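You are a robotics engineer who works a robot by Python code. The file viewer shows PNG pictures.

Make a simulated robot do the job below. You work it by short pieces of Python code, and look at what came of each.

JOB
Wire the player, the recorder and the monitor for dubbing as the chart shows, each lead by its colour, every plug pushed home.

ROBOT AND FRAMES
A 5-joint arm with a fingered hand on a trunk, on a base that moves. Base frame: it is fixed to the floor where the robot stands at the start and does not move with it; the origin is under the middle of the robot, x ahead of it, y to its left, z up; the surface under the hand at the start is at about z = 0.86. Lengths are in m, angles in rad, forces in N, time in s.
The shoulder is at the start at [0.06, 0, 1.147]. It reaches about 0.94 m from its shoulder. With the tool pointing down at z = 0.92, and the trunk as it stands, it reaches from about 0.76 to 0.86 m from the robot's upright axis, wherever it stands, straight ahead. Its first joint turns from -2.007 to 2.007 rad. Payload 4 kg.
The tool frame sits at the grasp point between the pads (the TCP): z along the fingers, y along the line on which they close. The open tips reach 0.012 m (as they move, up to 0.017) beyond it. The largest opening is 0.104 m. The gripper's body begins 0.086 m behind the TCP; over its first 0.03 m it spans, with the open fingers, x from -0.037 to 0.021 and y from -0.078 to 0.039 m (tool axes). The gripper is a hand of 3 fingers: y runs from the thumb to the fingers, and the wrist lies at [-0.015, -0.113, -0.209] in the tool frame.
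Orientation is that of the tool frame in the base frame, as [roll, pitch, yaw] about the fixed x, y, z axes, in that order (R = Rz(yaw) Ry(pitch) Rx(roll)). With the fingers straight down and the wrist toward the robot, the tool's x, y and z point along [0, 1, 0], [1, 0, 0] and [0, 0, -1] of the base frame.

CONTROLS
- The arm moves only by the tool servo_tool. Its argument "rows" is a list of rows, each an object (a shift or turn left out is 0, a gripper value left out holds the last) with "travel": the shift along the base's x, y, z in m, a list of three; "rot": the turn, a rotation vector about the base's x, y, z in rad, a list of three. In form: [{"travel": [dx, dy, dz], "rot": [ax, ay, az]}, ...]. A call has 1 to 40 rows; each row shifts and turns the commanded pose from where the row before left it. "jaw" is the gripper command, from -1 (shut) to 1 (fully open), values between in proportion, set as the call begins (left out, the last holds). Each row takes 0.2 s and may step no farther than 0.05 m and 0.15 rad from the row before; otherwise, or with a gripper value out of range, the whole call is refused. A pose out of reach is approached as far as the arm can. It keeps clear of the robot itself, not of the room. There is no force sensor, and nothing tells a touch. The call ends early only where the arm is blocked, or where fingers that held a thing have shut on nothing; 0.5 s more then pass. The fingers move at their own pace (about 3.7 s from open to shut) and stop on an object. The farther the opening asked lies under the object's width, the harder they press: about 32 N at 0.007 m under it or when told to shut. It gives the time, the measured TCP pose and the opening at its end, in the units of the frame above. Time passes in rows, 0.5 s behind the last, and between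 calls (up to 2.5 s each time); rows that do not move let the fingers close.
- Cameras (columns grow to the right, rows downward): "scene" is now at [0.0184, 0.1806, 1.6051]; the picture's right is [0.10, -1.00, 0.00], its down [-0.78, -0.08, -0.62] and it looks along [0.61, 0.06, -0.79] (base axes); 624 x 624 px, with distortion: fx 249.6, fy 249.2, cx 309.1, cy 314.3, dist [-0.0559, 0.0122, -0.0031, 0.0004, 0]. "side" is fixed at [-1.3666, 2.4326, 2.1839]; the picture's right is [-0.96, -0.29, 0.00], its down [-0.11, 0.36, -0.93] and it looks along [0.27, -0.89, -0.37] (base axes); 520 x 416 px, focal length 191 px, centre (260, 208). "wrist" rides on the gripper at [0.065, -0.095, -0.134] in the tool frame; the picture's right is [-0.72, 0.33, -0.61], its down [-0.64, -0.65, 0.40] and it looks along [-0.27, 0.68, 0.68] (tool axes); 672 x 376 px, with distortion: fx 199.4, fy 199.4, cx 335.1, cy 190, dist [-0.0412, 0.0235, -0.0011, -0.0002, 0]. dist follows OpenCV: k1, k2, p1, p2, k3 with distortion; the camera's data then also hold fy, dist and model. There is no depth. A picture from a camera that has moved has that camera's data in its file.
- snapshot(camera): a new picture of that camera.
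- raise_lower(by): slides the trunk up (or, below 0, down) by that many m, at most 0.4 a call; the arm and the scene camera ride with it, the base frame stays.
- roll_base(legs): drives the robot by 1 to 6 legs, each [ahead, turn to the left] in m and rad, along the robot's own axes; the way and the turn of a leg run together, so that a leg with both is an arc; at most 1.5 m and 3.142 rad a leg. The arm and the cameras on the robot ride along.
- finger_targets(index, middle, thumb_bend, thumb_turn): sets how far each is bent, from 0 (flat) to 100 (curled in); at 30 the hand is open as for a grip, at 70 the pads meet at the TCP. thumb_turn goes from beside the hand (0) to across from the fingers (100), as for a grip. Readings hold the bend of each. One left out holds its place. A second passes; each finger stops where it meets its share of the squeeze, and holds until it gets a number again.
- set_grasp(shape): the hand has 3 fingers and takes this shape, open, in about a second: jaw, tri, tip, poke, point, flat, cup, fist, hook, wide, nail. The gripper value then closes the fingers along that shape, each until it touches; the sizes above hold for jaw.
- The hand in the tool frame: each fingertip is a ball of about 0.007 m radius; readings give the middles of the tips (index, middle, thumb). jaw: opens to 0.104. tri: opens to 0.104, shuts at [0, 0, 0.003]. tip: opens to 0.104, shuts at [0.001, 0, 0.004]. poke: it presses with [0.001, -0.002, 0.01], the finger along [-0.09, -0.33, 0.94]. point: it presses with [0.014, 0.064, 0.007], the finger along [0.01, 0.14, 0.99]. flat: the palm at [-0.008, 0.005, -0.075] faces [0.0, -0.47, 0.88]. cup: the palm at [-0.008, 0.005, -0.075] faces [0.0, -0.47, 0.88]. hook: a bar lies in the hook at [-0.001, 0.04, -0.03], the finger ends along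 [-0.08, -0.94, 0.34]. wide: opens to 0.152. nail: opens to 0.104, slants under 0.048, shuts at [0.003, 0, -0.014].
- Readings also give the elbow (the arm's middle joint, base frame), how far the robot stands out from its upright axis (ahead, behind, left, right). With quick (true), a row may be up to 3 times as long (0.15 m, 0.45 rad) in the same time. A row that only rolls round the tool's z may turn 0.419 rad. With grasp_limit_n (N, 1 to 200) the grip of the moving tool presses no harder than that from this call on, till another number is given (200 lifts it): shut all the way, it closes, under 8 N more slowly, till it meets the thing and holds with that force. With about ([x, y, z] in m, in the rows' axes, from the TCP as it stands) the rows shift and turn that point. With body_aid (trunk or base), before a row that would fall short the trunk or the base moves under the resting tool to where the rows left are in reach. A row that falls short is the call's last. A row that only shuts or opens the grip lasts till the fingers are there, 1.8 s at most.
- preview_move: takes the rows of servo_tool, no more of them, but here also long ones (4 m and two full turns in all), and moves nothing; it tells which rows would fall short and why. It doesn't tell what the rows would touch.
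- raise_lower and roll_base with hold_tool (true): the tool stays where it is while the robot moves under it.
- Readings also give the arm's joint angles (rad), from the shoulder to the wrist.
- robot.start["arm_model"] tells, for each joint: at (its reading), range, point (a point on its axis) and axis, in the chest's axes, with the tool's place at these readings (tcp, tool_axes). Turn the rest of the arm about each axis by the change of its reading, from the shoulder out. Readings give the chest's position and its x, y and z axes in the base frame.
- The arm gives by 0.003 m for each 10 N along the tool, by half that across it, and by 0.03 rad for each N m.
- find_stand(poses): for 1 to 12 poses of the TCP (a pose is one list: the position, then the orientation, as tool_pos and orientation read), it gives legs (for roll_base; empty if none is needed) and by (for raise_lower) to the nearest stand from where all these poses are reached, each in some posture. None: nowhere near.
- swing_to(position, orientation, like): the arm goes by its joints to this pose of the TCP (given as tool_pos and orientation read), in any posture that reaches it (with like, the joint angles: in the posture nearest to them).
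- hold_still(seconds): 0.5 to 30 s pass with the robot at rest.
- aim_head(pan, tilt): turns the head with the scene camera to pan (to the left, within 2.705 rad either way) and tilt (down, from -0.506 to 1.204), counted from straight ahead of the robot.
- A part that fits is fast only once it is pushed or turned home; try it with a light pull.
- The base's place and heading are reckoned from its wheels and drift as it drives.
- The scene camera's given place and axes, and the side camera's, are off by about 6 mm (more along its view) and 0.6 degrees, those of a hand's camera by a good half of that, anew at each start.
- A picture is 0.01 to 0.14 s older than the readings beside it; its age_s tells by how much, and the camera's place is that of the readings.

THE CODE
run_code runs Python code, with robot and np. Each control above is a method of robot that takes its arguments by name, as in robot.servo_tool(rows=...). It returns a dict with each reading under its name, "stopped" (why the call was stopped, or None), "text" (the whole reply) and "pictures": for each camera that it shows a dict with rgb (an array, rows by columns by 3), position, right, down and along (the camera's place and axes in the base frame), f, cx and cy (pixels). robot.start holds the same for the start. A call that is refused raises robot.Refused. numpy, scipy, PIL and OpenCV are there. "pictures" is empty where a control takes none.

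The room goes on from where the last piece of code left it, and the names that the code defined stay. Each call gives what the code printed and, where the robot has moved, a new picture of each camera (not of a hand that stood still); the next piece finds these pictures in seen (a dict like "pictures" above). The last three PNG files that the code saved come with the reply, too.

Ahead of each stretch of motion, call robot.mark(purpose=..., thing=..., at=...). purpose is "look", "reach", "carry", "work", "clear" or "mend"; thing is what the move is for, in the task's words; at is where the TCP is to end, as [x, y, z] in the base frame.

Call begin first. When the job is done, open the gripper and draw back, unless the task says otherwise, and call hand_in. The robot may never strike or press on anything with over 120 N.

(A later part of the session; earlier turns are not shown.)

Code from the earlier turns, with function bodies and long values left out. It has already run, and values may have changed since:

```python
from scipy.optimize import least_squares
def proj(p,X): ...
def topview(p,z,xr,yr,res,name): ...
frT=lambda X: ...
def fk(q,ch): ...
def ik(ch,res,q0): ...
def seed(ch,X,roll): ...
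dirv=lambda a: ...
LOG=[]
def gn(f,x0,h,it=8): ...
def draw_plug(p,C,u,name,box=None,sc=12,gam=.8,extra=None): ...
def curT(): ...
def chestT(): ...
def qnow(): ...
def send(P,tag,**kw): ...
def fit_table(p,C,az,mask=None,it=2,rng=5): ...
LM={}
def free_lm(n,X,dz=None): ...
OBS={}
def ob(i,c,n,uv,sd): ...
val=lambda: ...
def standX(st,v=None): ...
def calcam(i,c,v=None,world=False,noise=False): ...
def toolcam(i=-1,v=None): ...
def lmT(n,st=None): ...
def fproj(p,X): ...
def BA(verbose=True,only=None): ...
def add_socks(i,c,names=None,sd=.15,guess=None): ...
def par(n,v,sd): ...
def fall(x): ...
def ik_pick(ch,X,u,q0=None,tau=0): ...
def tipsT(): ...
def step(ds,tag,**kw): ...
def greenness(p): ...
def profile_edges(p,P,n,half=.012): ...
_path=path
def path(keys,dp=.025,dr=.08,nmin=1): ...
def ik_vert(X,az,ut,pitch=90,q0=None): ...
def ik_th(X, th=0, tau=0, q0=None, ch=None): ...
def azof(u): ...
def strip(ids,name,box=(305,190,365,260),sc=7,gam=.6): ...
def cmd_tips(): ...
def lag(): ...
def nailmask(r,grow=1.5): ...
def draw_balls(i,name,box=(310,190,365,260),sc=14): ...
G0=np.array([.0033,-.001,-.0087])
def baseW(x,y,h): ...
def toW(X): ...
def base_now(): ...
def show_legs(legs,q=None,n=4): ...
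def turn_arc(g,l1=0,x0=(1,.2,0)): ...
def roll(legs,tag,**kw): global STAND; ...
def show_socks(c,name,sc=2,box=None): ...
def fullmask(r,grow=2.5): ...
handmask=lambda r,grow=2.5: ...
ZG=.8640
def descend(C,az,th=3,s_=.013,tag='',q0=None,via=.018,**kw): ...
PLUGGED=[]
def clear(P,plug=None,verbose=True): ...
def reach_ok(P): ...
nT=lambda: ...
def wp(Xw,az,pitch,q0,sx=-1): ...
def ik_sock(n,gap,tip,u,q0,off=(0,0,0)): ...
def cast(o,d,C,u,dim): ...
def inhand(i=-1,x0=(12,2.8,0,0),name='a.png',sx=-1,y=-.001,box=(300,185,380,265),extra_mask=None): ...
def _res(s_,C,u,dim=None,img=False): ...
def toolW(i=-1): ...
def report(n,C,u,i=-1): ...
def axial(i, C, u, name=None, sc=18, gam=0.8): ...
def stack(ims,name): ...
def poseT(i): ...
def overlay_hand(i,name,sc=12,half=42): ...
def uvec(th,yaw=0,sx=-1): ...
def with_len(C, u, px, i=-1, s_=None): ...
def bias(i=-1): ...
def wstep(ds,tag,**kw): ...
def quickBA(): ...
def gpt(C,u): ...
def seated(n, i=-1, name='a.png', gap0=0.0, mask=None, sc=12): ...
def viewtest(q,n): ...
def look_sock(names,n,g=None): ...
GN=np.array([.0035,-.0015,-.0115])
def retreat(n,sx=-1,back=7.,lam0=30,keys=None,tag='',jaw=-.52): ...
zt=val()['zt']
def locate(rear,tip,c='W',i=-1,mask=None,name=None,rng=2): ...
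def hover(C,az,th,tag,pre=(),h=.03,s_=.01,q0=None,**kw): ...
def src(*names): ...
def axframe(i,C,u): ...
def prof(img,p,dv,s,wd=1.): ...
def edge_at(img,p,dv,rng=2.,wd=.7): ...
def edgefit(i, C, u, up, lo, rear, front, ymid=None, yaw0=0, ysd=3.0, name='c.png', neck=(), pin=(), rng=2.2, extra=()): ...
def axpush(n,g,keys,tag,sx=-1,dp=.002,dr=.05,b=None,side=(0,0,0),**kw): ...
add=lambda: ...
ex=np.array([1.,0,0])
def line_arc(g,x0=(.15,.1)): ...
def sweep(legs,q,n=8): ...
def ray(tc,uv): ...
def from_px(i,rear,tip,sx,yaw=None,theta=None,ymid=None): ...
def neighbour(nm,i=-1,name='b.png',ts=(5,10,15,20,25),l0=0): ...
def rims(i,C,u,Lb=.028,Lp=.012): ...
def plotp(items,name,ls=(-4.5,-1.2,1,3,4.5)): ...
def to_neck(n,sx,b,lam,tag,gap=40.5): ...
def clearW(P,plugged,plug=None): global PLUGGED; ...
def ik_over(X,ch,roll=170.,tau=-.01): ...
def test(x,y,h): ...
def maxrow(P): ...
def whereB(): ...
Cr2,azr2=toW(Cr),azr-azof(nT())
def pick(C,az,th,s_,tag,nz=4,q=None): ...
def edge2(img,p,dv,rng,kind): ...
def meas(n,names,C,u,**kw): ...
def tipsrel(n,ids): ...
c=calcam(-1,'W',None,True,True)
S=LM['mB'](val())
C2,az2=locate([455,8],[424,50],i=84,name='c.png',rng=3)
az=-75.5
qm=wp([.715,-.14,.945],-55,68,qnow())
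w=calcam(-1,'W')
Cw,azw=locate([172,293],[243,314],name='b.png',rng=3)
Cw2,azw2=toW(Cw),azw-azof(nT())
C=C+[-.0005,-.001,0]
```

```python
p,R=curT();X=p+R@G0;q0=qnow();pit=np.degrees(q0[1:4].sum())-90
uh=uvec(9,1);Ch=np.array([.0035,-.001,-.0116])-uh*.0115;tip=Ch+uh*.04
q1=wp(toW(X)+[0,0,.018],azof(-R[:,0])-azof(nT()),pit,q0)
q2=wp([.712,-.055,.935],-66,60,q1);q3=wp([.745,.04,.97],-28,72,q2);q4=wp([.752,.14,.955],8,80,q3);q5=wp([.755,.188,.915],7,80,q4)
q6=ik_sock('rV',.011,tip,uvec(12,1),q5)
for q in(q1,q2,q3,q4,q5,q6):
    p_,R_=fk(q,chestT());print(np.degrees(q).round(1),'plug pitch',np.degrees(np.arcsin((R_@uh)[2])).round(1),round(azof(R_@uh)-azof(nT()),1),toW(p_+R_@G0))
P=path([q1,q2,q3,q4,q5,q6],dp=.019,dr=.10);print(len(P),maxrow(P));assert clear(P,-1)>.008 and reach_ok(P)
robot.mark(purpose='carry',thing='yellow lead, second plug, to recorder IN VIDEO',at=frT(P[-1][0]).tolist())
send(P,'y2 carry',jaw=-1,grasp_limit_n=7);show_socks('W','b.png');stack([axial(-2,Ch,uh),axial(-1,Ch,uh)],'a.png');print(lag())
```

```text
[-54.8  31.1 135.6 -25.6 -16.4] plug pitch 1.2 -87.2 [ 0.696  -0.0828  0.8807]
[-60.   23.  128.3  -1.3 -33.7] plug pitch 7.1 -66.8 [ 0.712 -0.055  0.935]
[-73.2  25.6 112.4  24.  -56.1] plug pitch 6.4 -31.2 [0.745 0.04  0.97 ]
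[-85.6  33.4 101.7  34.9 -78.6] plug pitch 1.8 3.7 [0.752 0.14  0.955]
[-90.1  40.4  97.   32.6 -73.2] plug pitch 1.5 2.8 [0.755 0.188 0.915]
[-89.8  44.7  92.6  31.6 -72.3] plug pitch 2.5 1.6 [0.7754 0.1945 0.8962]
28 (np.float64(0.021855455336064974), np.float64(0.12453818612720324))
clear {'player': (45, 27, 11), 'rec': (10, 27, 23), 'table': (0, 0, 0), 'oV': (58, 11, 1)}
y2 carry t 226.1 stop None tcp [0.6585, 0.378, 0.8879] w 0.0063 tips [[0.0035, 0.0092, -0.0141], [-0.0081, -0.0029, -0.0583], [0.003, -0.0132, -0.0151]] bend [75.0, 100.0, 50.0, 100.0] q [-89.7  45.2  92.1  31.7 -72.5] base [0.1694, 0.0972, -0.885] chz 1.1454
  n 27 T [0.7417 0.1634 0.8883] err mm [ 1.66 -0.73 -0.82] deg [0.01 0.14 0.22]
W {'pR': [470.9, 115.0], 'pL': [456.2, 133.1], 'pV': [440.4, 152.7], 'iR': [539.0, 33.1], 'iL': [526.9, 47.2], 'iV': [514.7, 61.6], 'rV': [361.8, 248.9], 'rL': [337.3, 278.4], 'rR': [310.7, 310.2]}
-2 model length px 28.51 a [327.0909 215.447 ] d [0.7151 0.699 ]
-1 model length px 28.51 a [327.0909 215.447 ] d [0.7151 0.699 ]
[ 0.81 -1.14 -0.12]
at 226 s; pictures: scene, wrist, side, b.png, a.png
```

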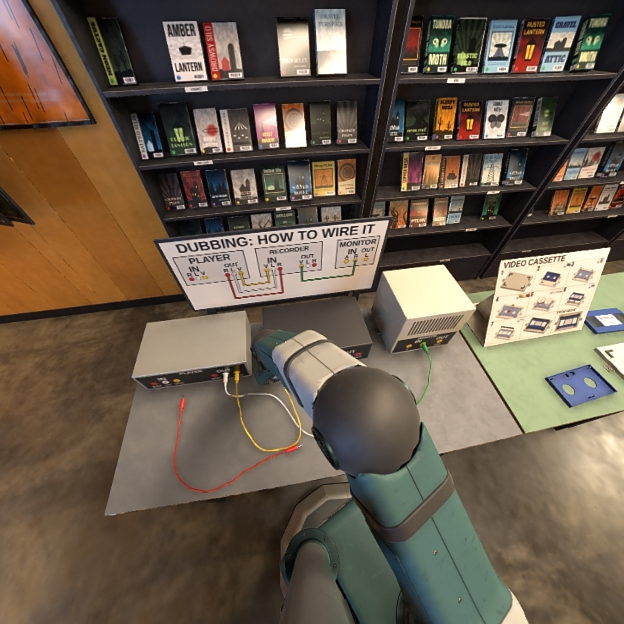

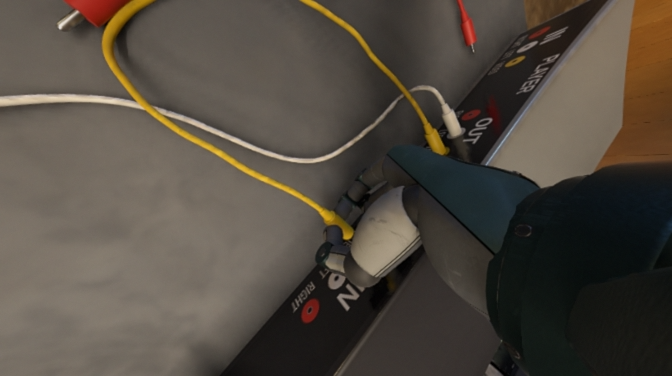

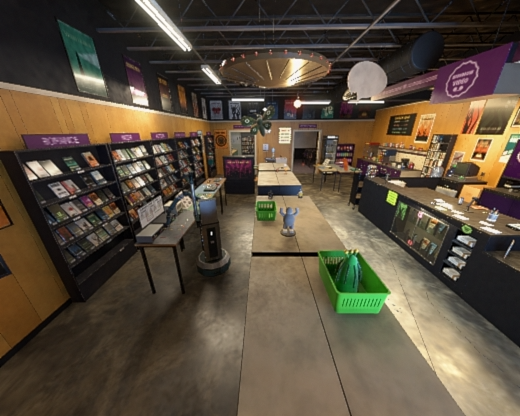

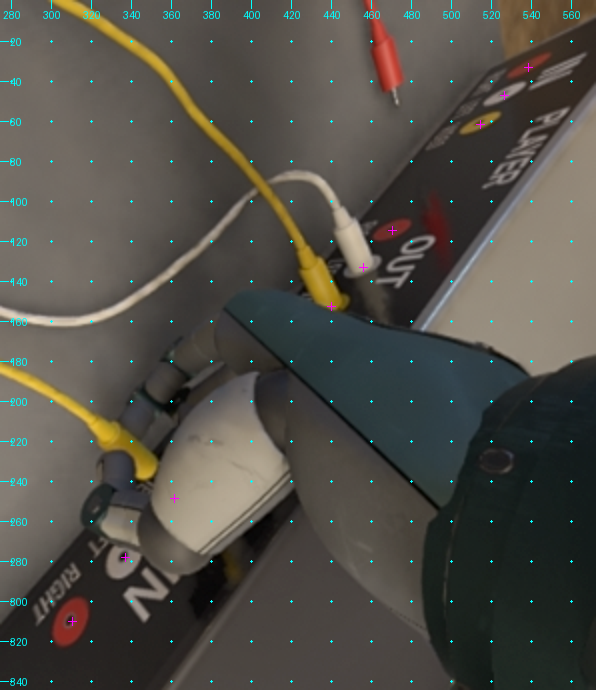

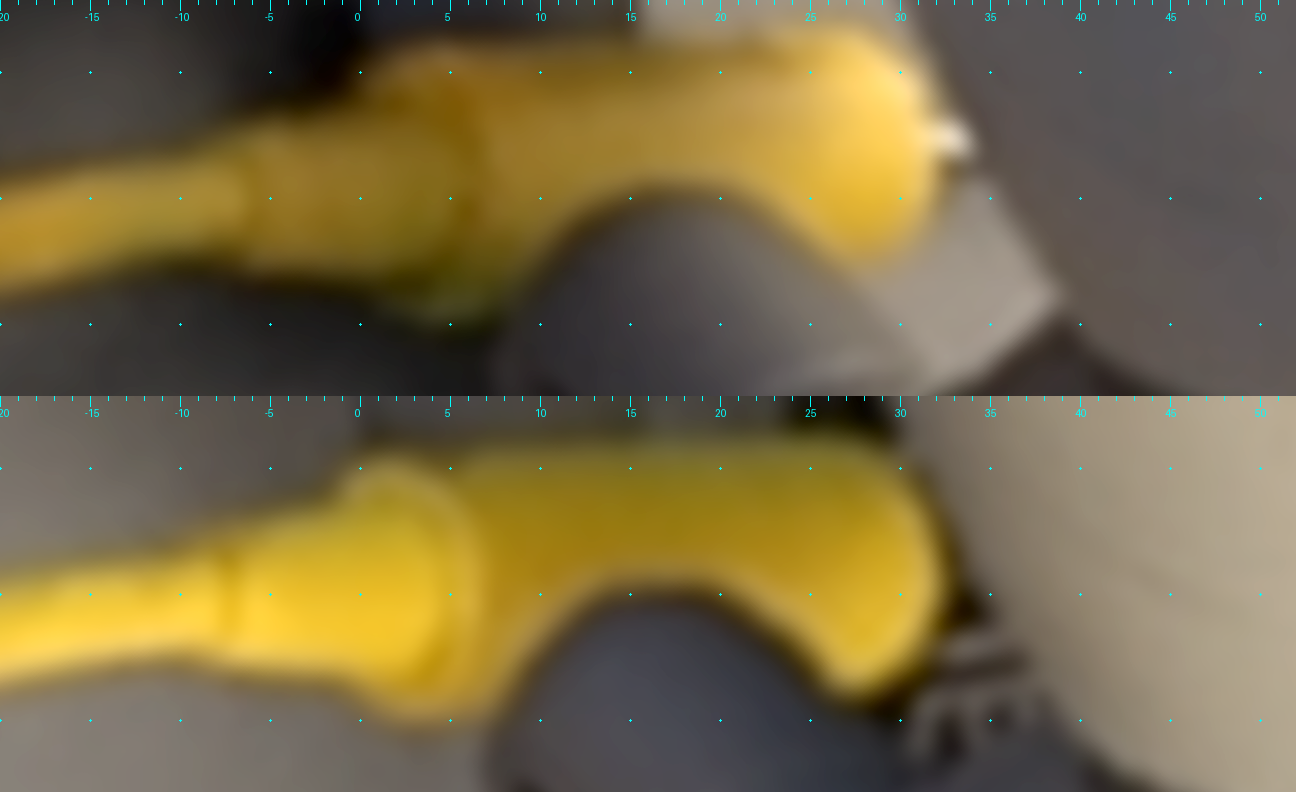

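```python
COL=np.array([.5,.5,-1]);RS=-1
def edge2(img,p,dv,rng,kind):
    s=np.arange(-rng-2.5,rng+2.51,.05);I=prof(img,p,dv,s,.7)
    if kind=='rear':y=RS*I@[.3,.59,.11];g=y[20:]-y[:-20];sm=s[10:-10]
    elif kind=='front':g=np.linalg.norm(I[20:]-I[:-20],axis=1);sm=s[10:-10]
    else:y=I@COL;g=(y[40:]-y[:-40])*(1 if kind in('up','nu') else -1);sm=s[20:-20]
    k=np.argmax(np.where(np.abs(sm)<=rng,g,-1e9));return sm[k],g[k]
def from_ax(i,C,u,rear,front):
    tc,a,d,n=axframe(i,C,u);ft=np.array(LOG[i]['r']['fingertips']);ymid=(ft[0,1]+ft[2,1])/2+.0005;sx=np.sign(u[0])
    def mk(x):v=uvec(x[2],x[3],sx);return np.array([.0035,ymid,x[1]*1e-3])-v*x[0]*1e-3,v
    def rs(x):
        c,v=mk(x);return np.r_[proj(tc,c)-(a+d*rear[0]+n*rear[1]),proj(tc,c+v*.028)-(a+d*front[0]+n*front[1])]
    r=least_squares(rs,[10,-11,10,5]);print(r.x.round(2));return mk(r.x)
c_,u_=from_ax(-1,Ch,uh,(2.6,-.3),(27.8,-1.9));ct,ut_=from_ax(-2,Ch,uh,(3.3,-1),(27.5,-3))
add_socks(-1,'W',['pR','iV','iL','rR'],.2);BA(0)
KW=dict(up=range(4,22,3),lo=[1,2],rear=[-2,0,2],front=[-2,0,2,4],neck=[-8,-5],ysd=30,rng=1.5)
for k in range(2):c_,u_=edgefit2(-1,c_,u_,name='a.png',**KW);report('rV',c_,u_)
Ch,uh=c_,u_
RS=1
for k in range(2):ct,ut_=edgefit2(-2,ct,ut_,name='b.png',**{**KW,'front':[2,3,4]})
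p,R=toolW(-2);print('on table pitch',np.degrees(np.arcsin((R@ut_)[2])),(p+R@ct)[2],azof(R@ut_));RS=-1;print(bias()*1e3)
topview(calcam(-1,'W',None,True,True),zt+.003,(.55,.82),(.05,.42),.0004001,'c.png')
```

```text
[ 10.78 -13.47  14.85   9.66]
[ 10.4  -14.03  16.18  11.84]
s,y,z,theta,yaw [ 11.27  -1.38 -13.1   16.31   9.39] sd [0.32 0.33 0.42 0.66 0.64] tip [-0.0237  0.0033 -0.0051]
up4:-0.4 up7:-0.1 up10:-0.0 up13:-0.1 up16:-0.0 up19:0.1 lo1:0.5 lo2:0.5 rear-2:-0.1 rear0:0.1 rear2:0.1 front-2:0.1 front0:-0.0 front2:-0.1 front4:0.1 nu-8:-0.4 nu-5:-0.2 nl-8:0.1 nl-5:0.1
-1 model length px 25.25 a [329.1448 217.1103] d [0.7579 0.6524]
tip - socket mm [-8.88  1.69 -4.59] yaw 4.9 pitch -8.3 | by readings [-9.32  1.59 -4.73]
s,y,z,theta,yaw [ 11.3   -1.38 -13.11  16.35   9.55] sd [0.33 0.34 0.42 0.69 0.62] tip [-0.0237  0.0034 -0.0051]
up4:-0.4 up7:-0.1 up10:-0.1 up13:-0.0 up16:-0.1 up19:0.1 lo1:0.7 lo2:0.5 rear-2:-0.1 rear0:0.1 rear2:0.1 front-2:0.1 front0:-0.1 front2:-0.1 front4:0.2 nu-8:-0.4 nu-5:-0.3 nl-8:0.1 nl-5:0.1
-1 model length px 24.94 a [328.8456 216.7245] d [0.7418 0.6707]
tip - socket mm [-8.92  1.76 -4.65] yaw 5.1 pitch -8.4 | by readings [-9.36  1.66 -4.79]
s,y,z,theta,yaw [ 11.04  -1.   -13.56  16.1   11.11] sd [0.32 0.3  0.39 0.73 0.6 ] tip [-0.0238  0.0046 -0.0057]
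up4:0.0 up7:-0.2 up10:-0.1 up13:-0.1 up16:0.1 up19:0.2 lo1:0.0 lo2:0.1 rear-2:-0.1 rear0:-0.1 rear2:0.4 front2:0.0 front3:0.1 front4:-0.1 nu-8:-0.2 nu-5:-0.1 nl-8:0.1 nl-5:0.2
-2 model length px 24.29 a [330.1347 217.0993] d [0.7702 0.6378]
s,y,z,theta,yaw [ 11.02  -1.01 -13.53  16.11  10.99] sd [0.32 0.3  0.39 0.76 0.57] tip [-0.0238  0.0045 -0.0056]
up4:0.1 up7:-0.1 up10:-0.1 up13:-0.2 up16:0.1 up19:0.2 lo1:0.1 lo2:0.0 rear-2:-0.1 rear0:-0.1 rear2:0.3 front2:0.1 front3:0.0 front4:-0.1 nu-8:-0.2 nu-5:-0.2 nl-8:0.2 nl-5:0.1
-2 model length px 24.56 a [329.3656 216.6957] d [0.7628 0.6466]
on table pitch -5.852067014362214 0.8685759173936979 -77.14712954326167
[0.4437 0.088  0.1278]
at 226 s; pictures: a.png, b.png, c.png
```

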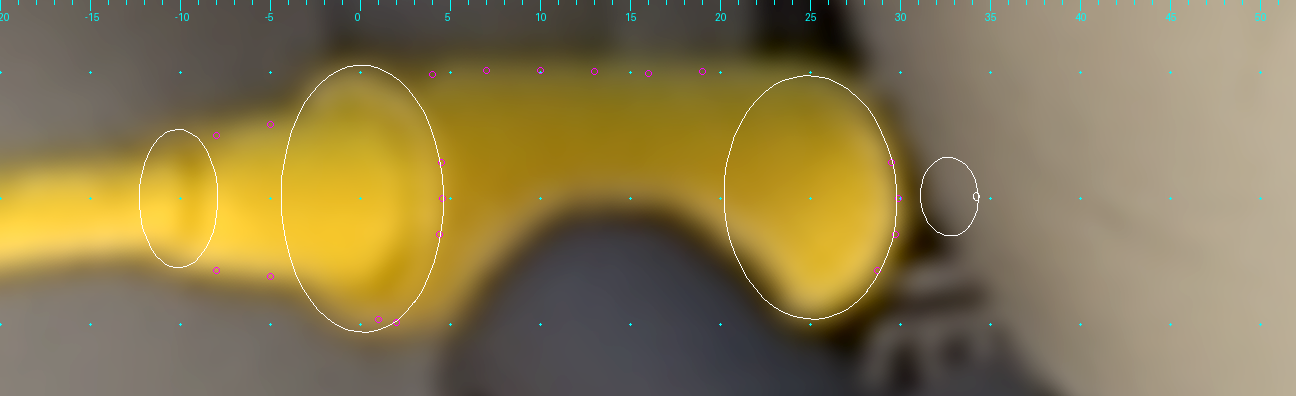

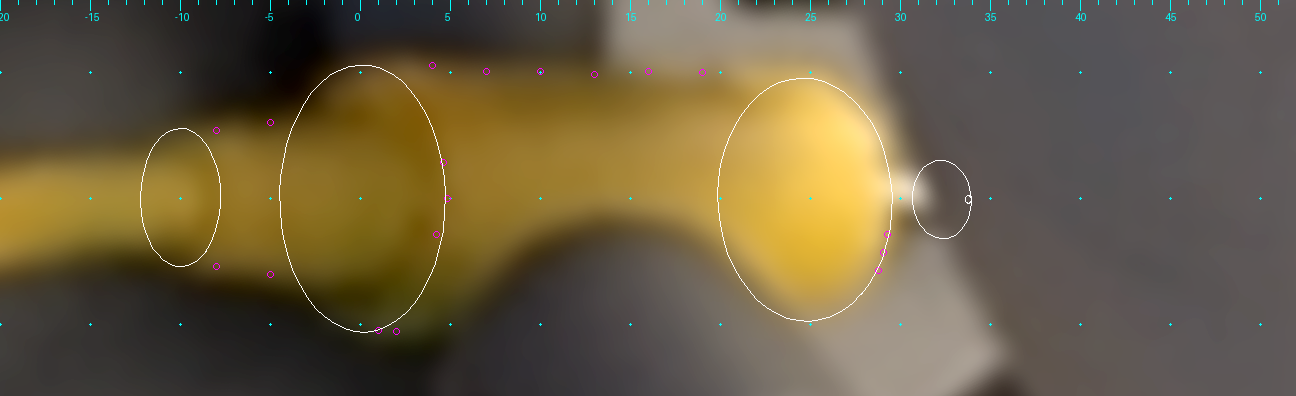

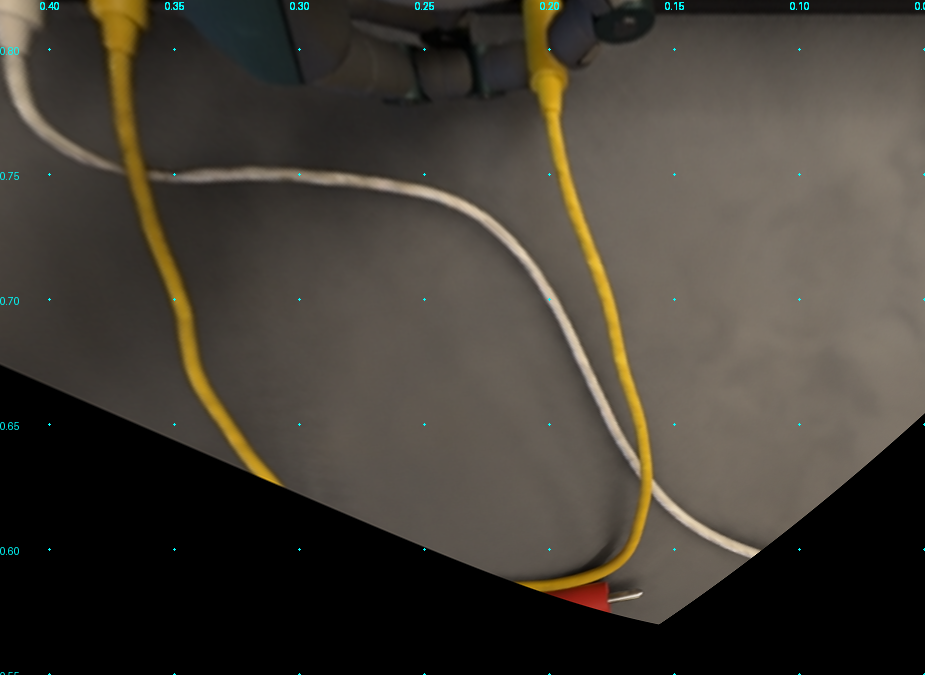

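```python
tip=Ch+uh*.04;b=bias()
qa=ik_sock('rV',.006,tip,uvec(15,5),qnow(),off=-b-[0,0,.001]);qb=ik_sock('rV',.0025,tip,uvec(17,8),qa,off=-b)
P=_path([qa,qb],.004,.05,tip,1);print(np.degrees(qb),len(P));assert clear(P)>.003 and reach_ok(P)
send(P,'y2 near')
Ch,uh,d=meas('rV',['pR','iV','iL','rR'],Ch,uh,**KW)
```

```text
[-89.2534  41.9908  99.195   18.7573 -69.2969] 5
clear {'player': (45, 0, 11), 'rec': (10, 4, 5), 'table': (25, 0, 1)}
y2 near t 227.5 stop None tcp [0.6647, 0.3805, 0.8894] w 0.0063 tips [[0.0035, 0.0092, -0.0141], [-0.0081, -0.0029, -0.0583], [0.003, -0.0132, -0.0151]] bend [75.0, 100.0, 50.0, 100.0] q [-89.3  42.1  99.2  18.9 -68.8] base [0.1694, 0.0972, -0.885] chz 1.1454
  n 4 T [0.7486 0.1627 0.8904] err mm [-0.33 -0.62  1.03] deg [ 0.17  0.27 -0.35]
s,y,z,theta,yaw [ 11.41  -1.37 -13.36  16.31   9.81] sd [0.33 0.34 0.43 0.7  0.65] tip [-0.0235  0.0035 -0.0055]
up4:-0.2 up7:-0.2 up10:-0.2 up13:-0.0 up16:0.4 up19:-0.1 lo1:0.7 lo2:0.4 rear-2:-0.1 rear0:0.0 rear2:0.1 front-2:-0.0 front0:-0.1 front2:-0.1 front4:0.3 nu-8:-0.3 nu-5:-0.3 nl-8:0.1 nl-5:0.1
-1 model length px 24.89 a [328.8338 216.7297] d [0.7434 0.6689]
s,y,z,theta,yaw [ 11.48  -1.37 -13.35  15.68   9.68] sd [0.34 0.34 0.44 0.79 0.69] tip [-0.0236  0.0034 -0.0057]
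up4:-0.1 up7:-0.2 up10:-0.2 up13:-0.0 up16:0.4 up19:-0.1 lo1:0.7 lo2:0.5 rear-2:1.2 rear0:-0.2 rear2:-0.1 front-2:-0.0 front0:-0.1 front2:-0.1 front4:0.3 nu-8:-0.3 nu-5:-0.3 nl-8:0.1 nl-5:0.2
-1 model length px 24.88 a [328.9073 216.6094] d [0.7465 0.6654]
  note 97 W pR [448.2 102.2] [448.1 103. ] [ 9.2   0.35 15.17]
grip - socket [-32.3   -0.85   1.21] lag [ 0.34 -1.66  1.01]
tip - socket mm [-3.79  0.04  1.25] yaw 1.8 pitch 0.1 | by readings [-3.41 -0.57  1.27]
at 227 s; pictures: scene, wrist, side, a.png
```

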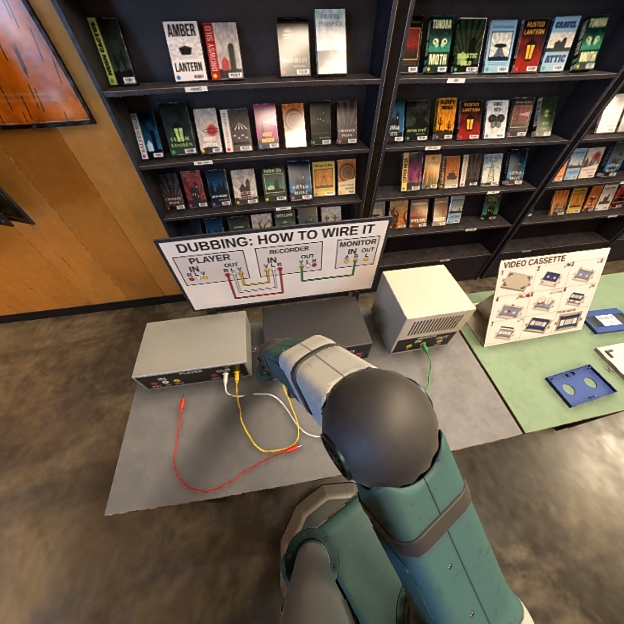

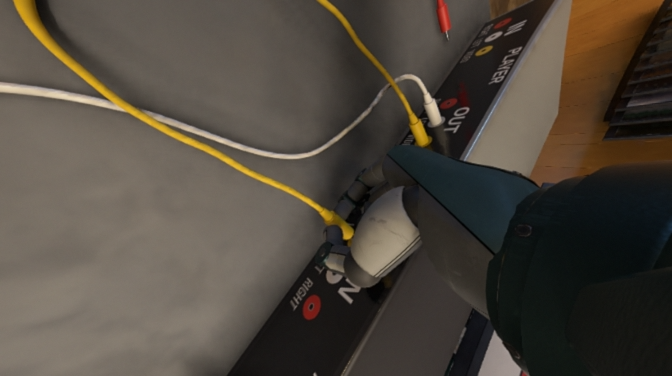

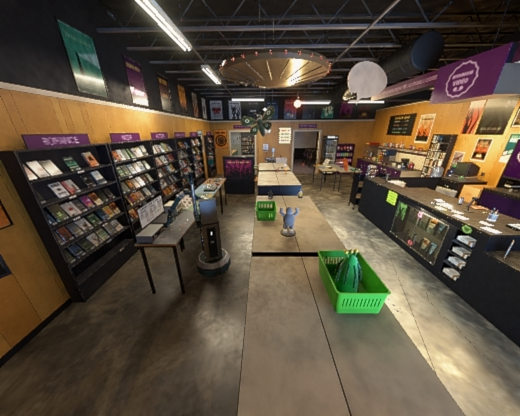

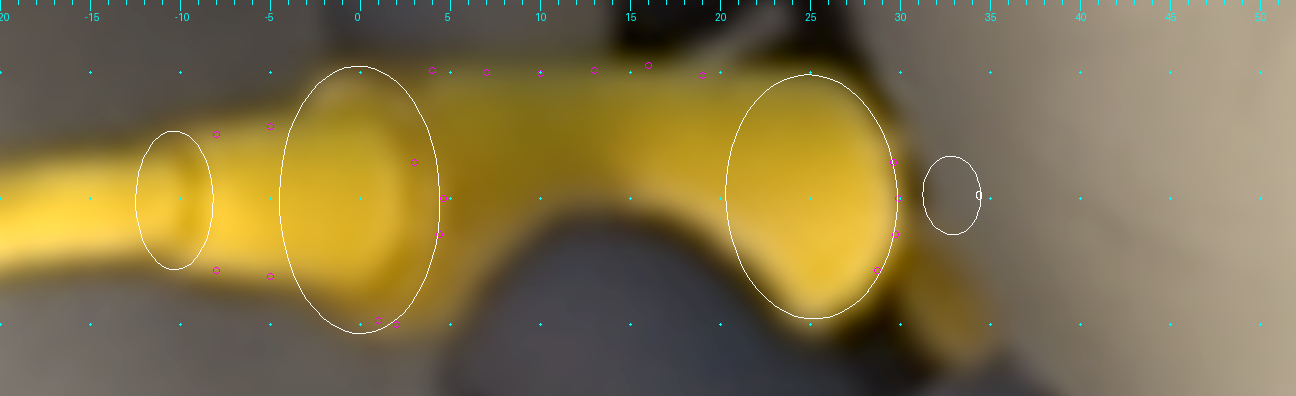

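```python
del OBS[(97,'W')]['pR']
robot.mark(purpose='work',thing='yellow plug into recorder IN VIDEO',at=frT(curT()[0]+nT()*.014).tolist())
wstep([[1.2,0,-.9],[1.2,0,-.2],[1.6,0,0],[2,0,0],[2,0,0]],'y2 start')
KW['front']=[-3,-2,-1];KW['up']=range(4,14,2)
Ch,uh,d=meas('rV',['iV','iL','rR'],Ch,uh,**KW)
```

```text
y2 start t 228.9 stop None tcp [0.6729, 0.3799, 0.8879] w 0.0064 tips [[0.0035, 0.0092, -0.0141], [-0.0082, -0.0023, -0.0576], [0.0038, -0.0136, -0.0139]] bend [75.0, 100.0, 50.0, 100.0] q [-88.9  43.   97.7  19.3 -69.4] base [0.1694, 0.0972, -0.885] chz 1.1454
  T [0.7552 0.1615 0.8874] moved mm [ 6.62 -1.26 -3.08] deg [-0.15  0.02  0.07]
s,y,z,theta,yaw [ 11.89  -1.61 -13.09  15.27  11.12] sd [0.33 0.32 0.42 0.64 0.91] tip [-0.0231  0.0038 -0.0058]
up4:-0.1 up6:-0.1 up8:-0.0 up10:-0.1 up12:0.0 lo1:0.4 lo2:0.3 rear-2:-0.1 rear0:-0.0 rear2:0.1 front-3:0.0 front-2:-0.0 front-1:0.0 nu-8:-0.3 nu-5:-0.3 nl-8:-0.0 nl-5:0.0
-1 model length px 25.11 a [328.7412 216.5589] d [0.7506 0.6607]
s,y,z,theta,yaw [ 11.87  -1.61 -13.05  15.26  10.99] sd [0.34 0.32 0.42 0.63 0.95] tip [-0.0231  0.0037 -0.0058]
up4:0.0 up6:-0.1 up8:-0.0 up10:-0.0 up12:-0.0 lo1:0.4 lo2:0.3 rear-2:-0.1 rear0:0.1 rear2:0.0 front-3:0.0 front-2:0.0 front-1:0.0 nu-8:-0.3 nu-5:-0.4 nl-8:-0.0 nl-5:0.0
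-1 model length px 24.96 a [327.9773 216.9476] d [0.7724 0.6352]
grip - socket [-25.33  -2.41  -1.02] lag [-1.25 -2.34 -1.31]
tip - socket mm [ 2.76 -0.82 -1.11] yaw 3.2 pitch -0.2 | by readings [ 2.88 -1.23 -2.09]
at 229 s; pictures: scene, wrist, side, a.png
```

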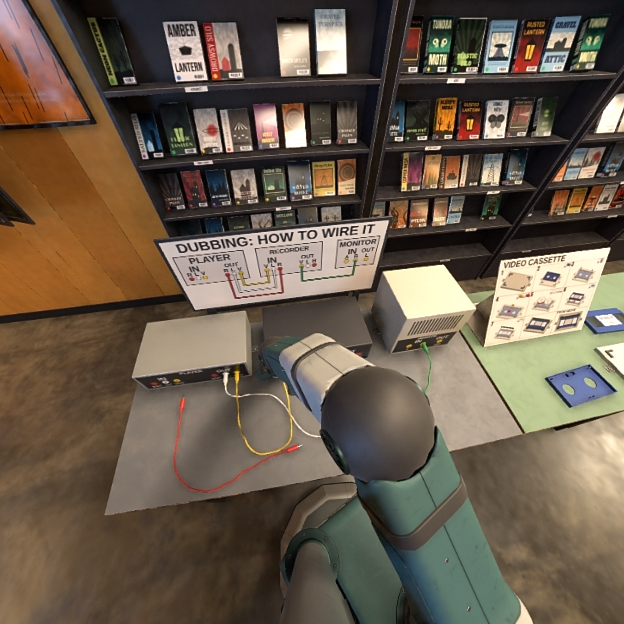

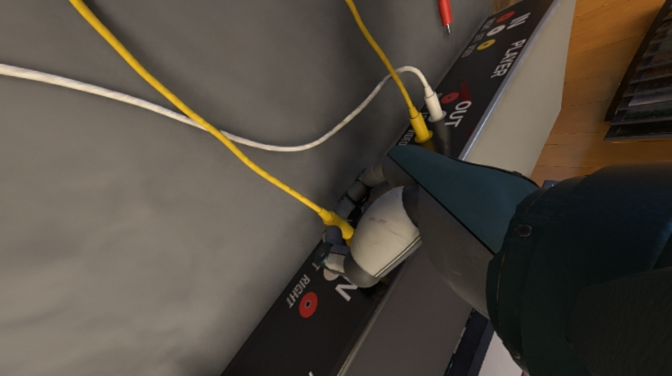

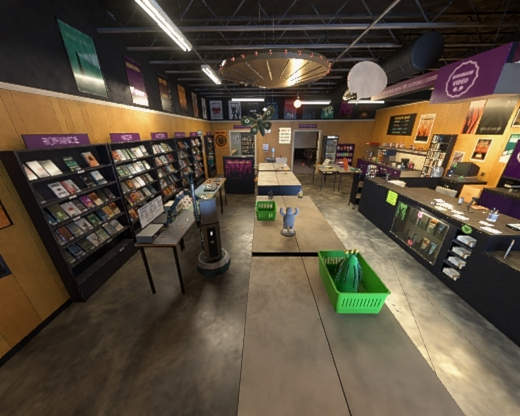

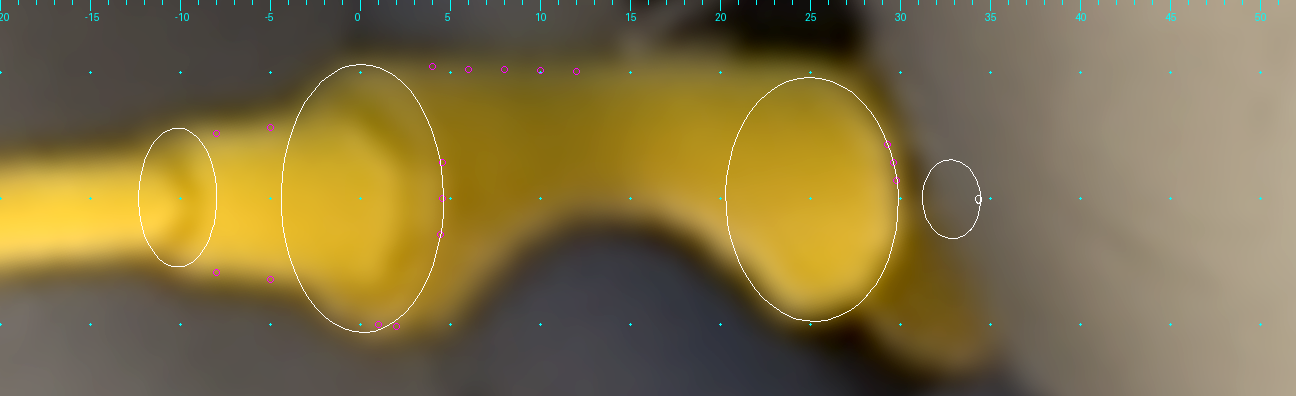

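```python
g=gpt(Ch,uh);b=(bias()*2+bias(-3))/3;print(b*1e3)
axpush('rV',g,[(24,18,8),(21.5,20,7),(17.5,22,6)],'y2 push',b=b,side=(0,-.3,-.5),jaw=-1,grasp_limit_n=10)
look_sock(['iV','iL','rR'],'rV',g);seated('rV',gap0=5);strip([-3,-2,-1],'b.png')
```

```text
[0.0796 0.2831 0.6835]
[-88.9  42.7  99.   15.3 -74. ] 7
clear {'player': (42, 6, 11), 'rec': (-1, 6, 5), 'table': (25, 0, 1)}
Traceback (most recent call last):
  File "code135", line 3, in <module>
    axpush('rV',g,[(24,18,8),(21.5,20,7),(17.5,22,6)],'y2 push',b=b,side=(0,-.3,-.5),jaw=-1,grasp_limit_n=10)
    ~~~~~~^^^^^^^^^^^^^^^^^^^^^^^^^^^^^^^^^^^^^^^^^^^^^^^^^^^^^^^^^^^^^^^^^^^^^^^^^^^^^^^^^^^^^^^^^^^^^^^^^^^
  File "code79", line 5, in axpush
    P=_path(Q[1:],dp,dr,g,1);print(np.degrees(Q[-1]).round(1),len(P));assert clear(P)>.0015 and reach_ok(P);return send(P,tag,**kw)
                                                                             ^^^^^^^^^^^^^^^^^^^^^^^^^^^^^^
AssertionError
at 229 s; pictures: none, as the robot has not moved
```

```python
axpush('rV',g,[(24,18,7),(22,20,4),(19,22,2)],'y2 push',b=b,side=(0,-.3,-.5),jaw=-1,grasp_limit_n=10)
look_sock(['iV','iL','rR'],'rV',g);seated('rV',gap0=5);strip([-3,-2,-1],'b.png')
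```

```text
[-89.2  43.3  97.2  19.1 -77.6] 7
clear {'player': (42, 6, 11), 'rec': (2, 6, 5), 'table': (25, 6, 1)}
y2 push t 230.3 stop None tcp [0.677, 0.3851, 0.8885] w 0.0065 tips [[0.0032, 0.0081, -0.0136], [-0.0082, -0.0023, -0.0576], [0.0041, -0.0144, -0.0146]] bend [75.0, 100.0, 50.0, 100.0] q [-89.3  43.3  97.3  19.  -77.4] base [0.1694, 0.0972, -0.885] chz 1.1461
  n 6 T [0.7617 0.1651 0.8902] err mm [-0.68  1.14  1.57] deg [0.06 0.12 0.14]
grip - socket [-20.18   0.88   0.25] lag [-1.5  -1.54  0.33]
rV gap mm, side mm, tilt deg [ 4.72  0.81 -1.44] rms 7.1
at 230 s; pictures: scene, wrist, side, a.png, b.png
```

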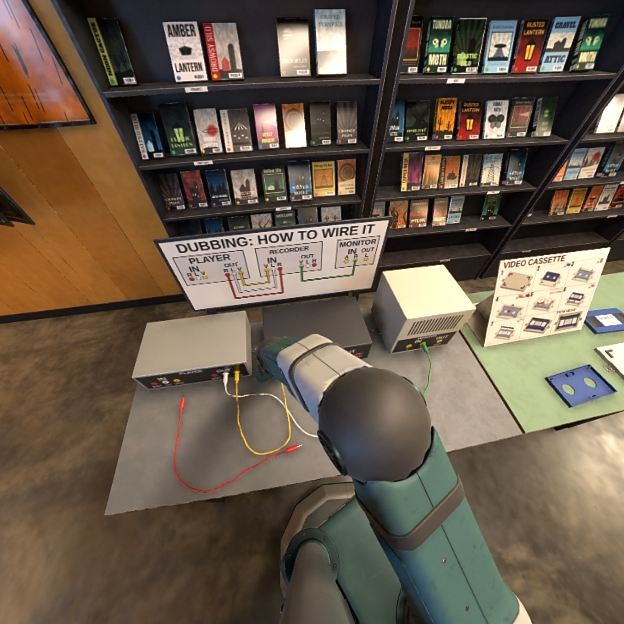

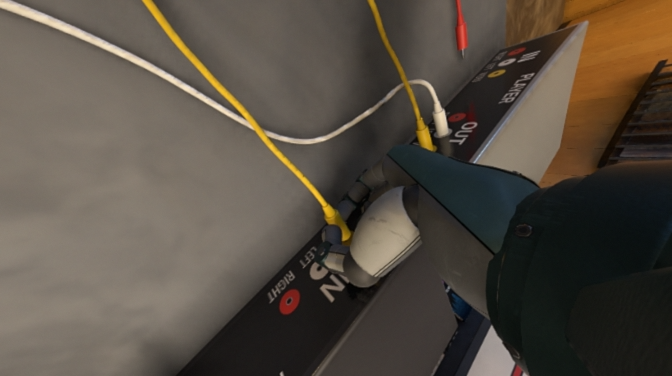

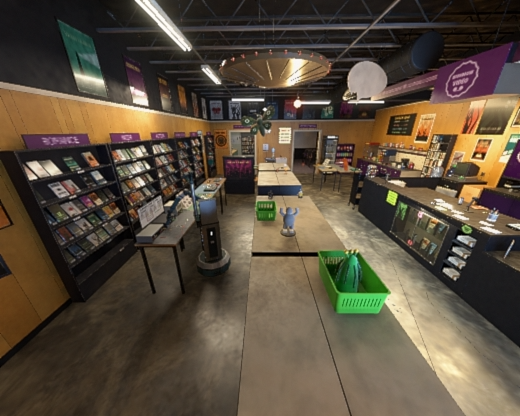

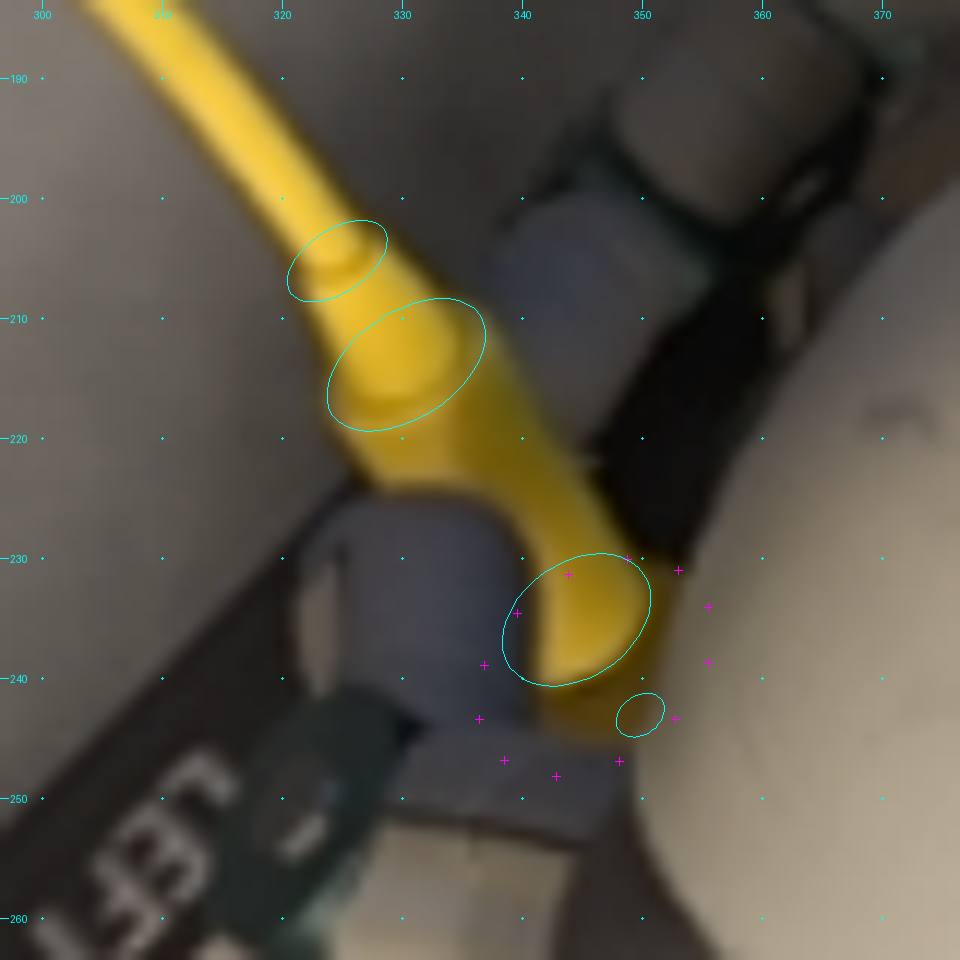

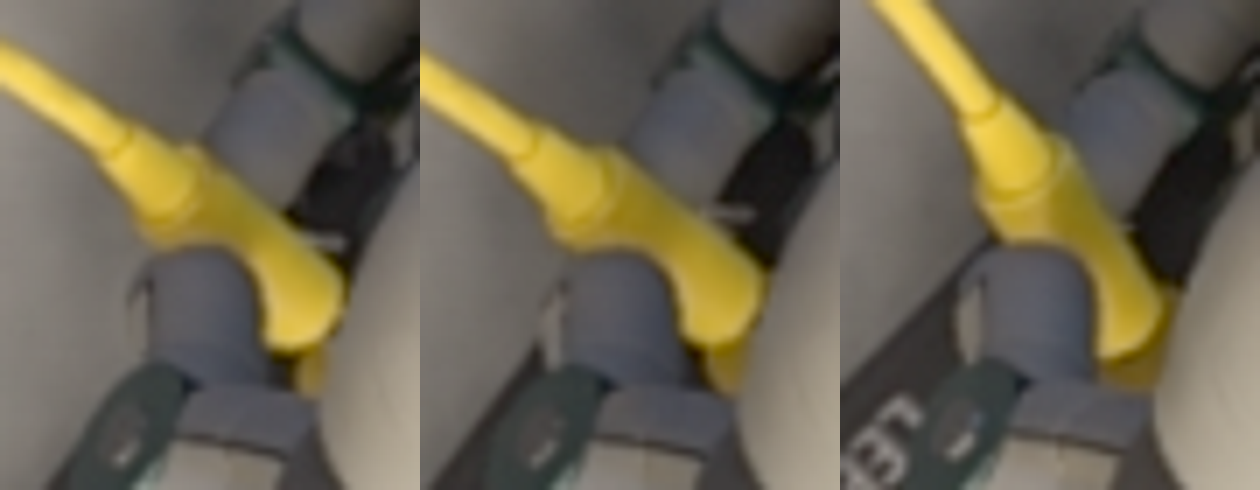

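```python
b=(bias()*2+bias(-2))/3
to_neck('rV',-1,b+[0,.0005,.0005],34,'y2 back',gap=40.5);d=look_sock(['iV','iL','rR'],'rV',GN);strip([55,-1],'b.png')
```

```text
[-90.4  38.5 110.    2.2 -84.7] 8
clear {'player': (41, 0, 11), 'rec': (3, 0, 5), 'table': (26, 7, 1)}
y2 back t 232.6 stop None tcp [0.6589, 0.3831, 0.8909] w 0.0148 tips [[0.0032, 0.0144, -0.0138], [-0.0093, -0.0033, -0.0479], [0.0015, -0.0149, -0.016]] bend [73.0, 93.0, 50.0, 100.0] q [-90.4  38.6 109.9   2.  -84.4] base [0.1694, 0.0972, -0.885] chz 1.1473
  n 7 T [0.7423 0.1674 0.893 ] err mm [1.23 0.91 1.31] deg [ 0.18  0.02 -0.07]
GN - socket by readings [-40.37   1.64   0.6 ] lag [-0.49 -0.3   1.59]
grip - socket [-39.81   0.33   0.56] lag [-0.49 -0.3   1.59]
at 233 s; pictures: scene, wrist, side, b.png
```

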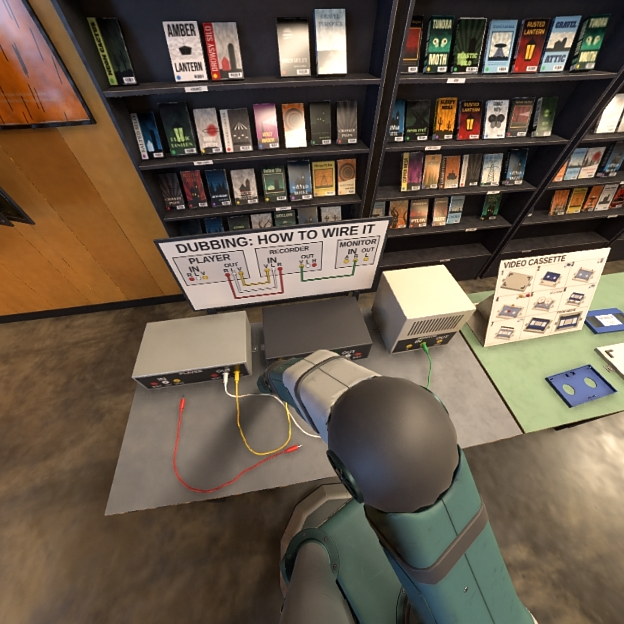

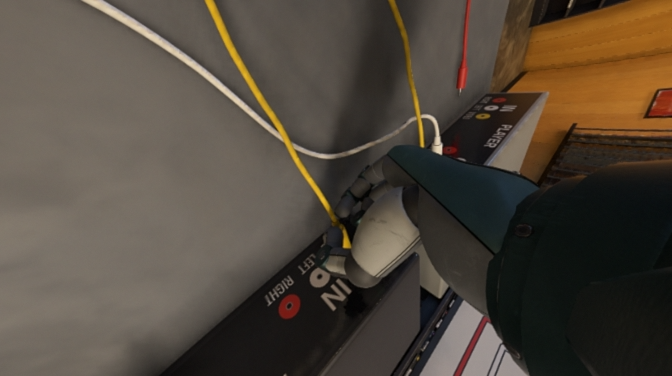

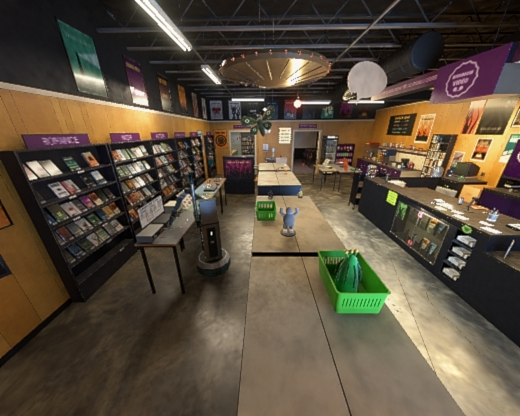

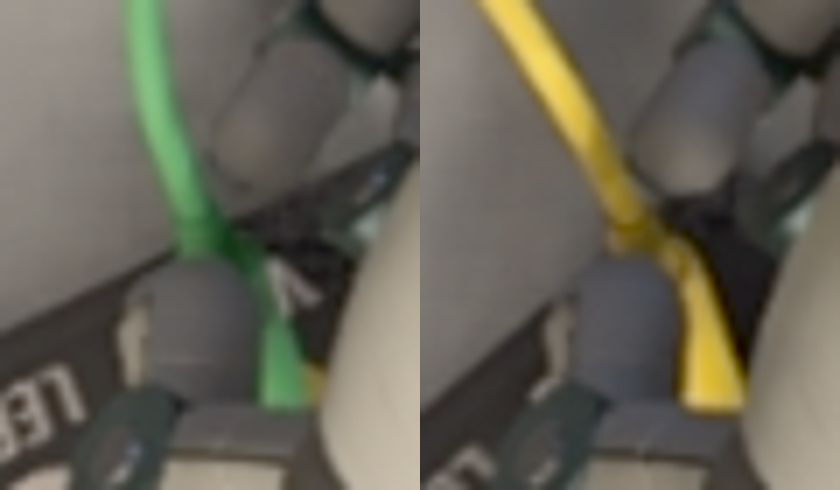

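```python
wstep([[0,0,-.2],[0,0,0],[0,0,0]],'y2 neck',jaw=-1,grasp_limit_n=9)
d=look_sock(['iV','iL','rR'],'rV',GN);c=np.clip(-d*[0,1,1],-1.2,1.2)/2*.7
wstep([c+[2,0,0],c+[2,0,0],[2,.2,0],[2,.2,0],[2,.2,0],[1.5,.2,0],[1.5,.2,0],[1.2,0,0]],'y2 press')
look_sock(['iV','iL','rR'],'rV',GN);strip([59,-2,-1],'b.png');tipsrel('rV',(-2,-1))
```

```text
y2 neck t 234.5 stop None tcp [0.6586, 0.381, 0.8919] w 0.0029 tips [[0.0049, 0.0058, -0.0136], [-0.0089, -0.0031, -0.057], [0.0027, -0.0123, -0.0144]] bend [76.0, 99.0, 50.0, 100.0] q [-90.4  38.6 110.1   1.8 -84.5] base [0.1694, 0.0972, -0.885] chz 1.1473
  T [0.7429 0.1669 0.8925] moved mm [ 0.64 -0.41 -0.56] deg [ 0.03 -0.06  0.11]
grip - socket [-39.8   -0.32  -0.22] lag [-0.05 -1.36  0.92]
y2 press t 236.3 stop None tcp [0.6658, 0.3842, 0.8899] w 0.0041 tips [[0.0043, 0.0054, -0.0146], [-0.0094, -0.0027, -0.0587], [0.0038, -0.0117, -0.0148]] bend [76.0, 100.0, 50.0, 100.0] q [-90.1  39.7 108.    3.2 -84.8] base [0.1694, 0.0972, -0.885] chz 1.1459
  T [0.7507 0.1679 0.8921] moved mm [ 7.79  0.91 -0.38] deg [-0.36  0.23 -0.06]
grip - socket [-32.14   0.66  -0.59] lag [-6.46 -0.8   0.61]
y2 neck [[-42.1, 6.5, -2.9], [-40.8, -8.4, 7.5]]
y2 press [[-34.5, 7.7, -2.1], [-34.2, -7.0, 6.7]]
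at 236 s; pictures: scene, wrist, side, b.png
```

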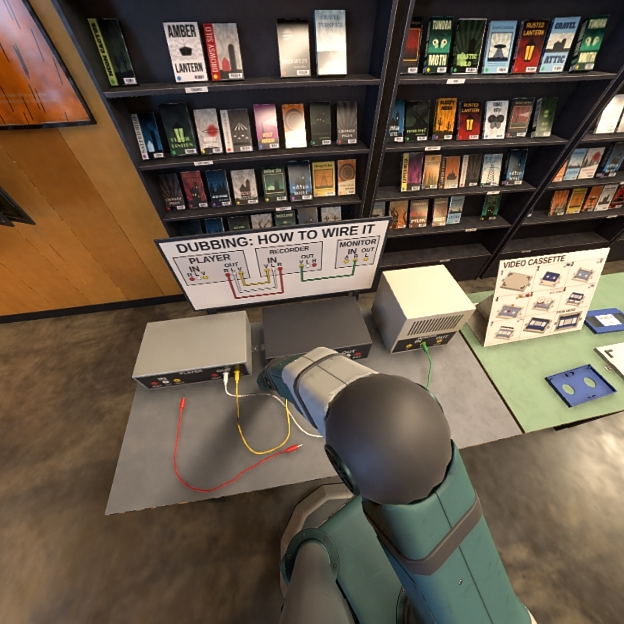

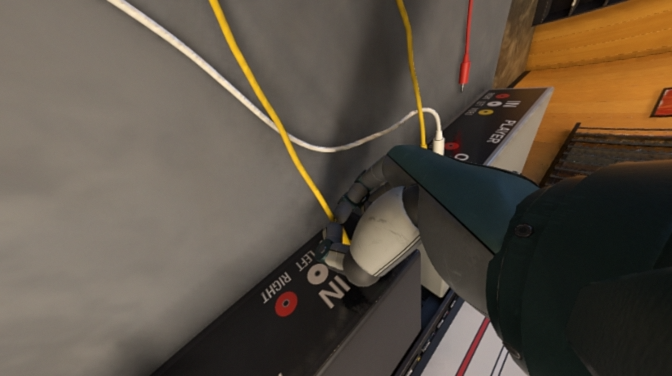

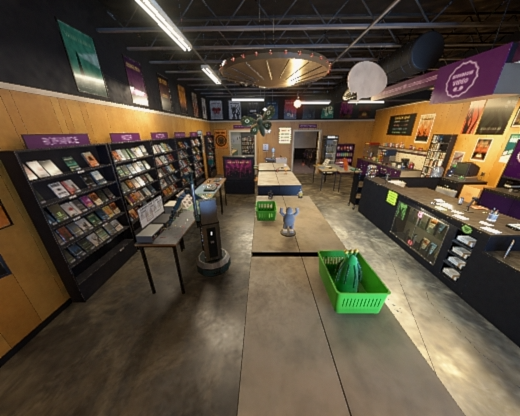

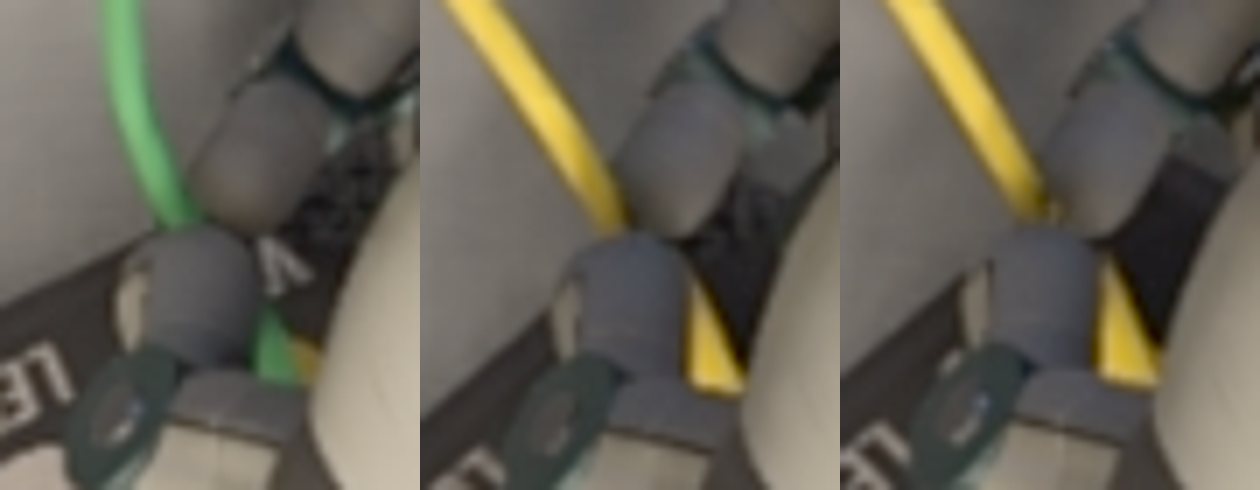

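```python
PLUGGED.append('rV');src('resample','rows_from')
def ik_over(X,th=5.5,tau=-.01,q0=None):
    ch=chestT();s=seed(ch,X,2.9);s[3]=1.3
    return ik(ch,lambda p,R:np.r_[p+R@G0-X,.3*(R[2,0]+np.sin(np.radians(th))),.3*(R[2,1]+np.sin(tau))],s if q0 is None else q0)
C=lmT(Cw2);az=azw2+azof(nT());X=C+dirv(az)*.010;X[2]=ZG+.025
for th in(5,5.5,7):
    q,er=ik_over(X,th);print(np.degrees(q).round(1),er,azof(fk(q,chestT())[1][:,0]),az)
    q,er=ik_over(lmT(Cr2)+[0,-.01,0],th);print('   r2',np.degrees(q).round(1),er,azof(fk(q,chestT())[1][:,0]))
```

```text
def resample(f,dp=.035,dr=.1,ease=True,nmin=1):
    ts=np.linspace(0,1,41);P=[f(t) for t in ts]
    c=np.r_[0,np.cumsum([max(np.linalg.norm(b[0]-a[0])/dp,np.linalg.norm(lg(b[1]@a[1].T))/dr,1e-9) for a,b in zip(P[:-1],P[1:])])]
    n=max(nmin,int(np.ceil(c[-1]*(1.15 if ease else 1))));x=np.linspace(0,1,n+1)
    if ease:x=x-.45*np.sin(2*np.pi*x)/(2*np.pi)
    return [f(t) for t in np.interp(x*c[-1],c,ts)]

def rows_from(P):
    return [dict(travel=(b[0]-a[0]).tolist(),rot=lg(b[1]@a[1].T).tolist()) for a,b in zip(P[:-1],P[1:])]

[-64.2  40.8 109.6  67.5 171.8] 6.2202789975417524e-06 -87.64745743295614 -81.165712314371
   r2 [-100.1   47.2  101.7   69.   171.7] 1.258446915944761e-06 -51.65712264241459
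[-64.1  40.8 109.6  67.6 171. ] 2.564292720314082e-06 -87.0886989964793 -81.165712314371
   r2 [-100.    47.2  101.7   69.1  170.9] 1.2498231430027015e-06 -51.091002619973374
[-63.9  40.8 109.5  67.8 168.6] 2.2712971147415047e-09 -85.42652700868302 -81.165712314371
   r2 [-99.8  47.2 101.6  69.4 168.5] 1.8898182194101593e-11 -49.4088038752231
at 236 s; pictures: none, as the robot has not moved
```

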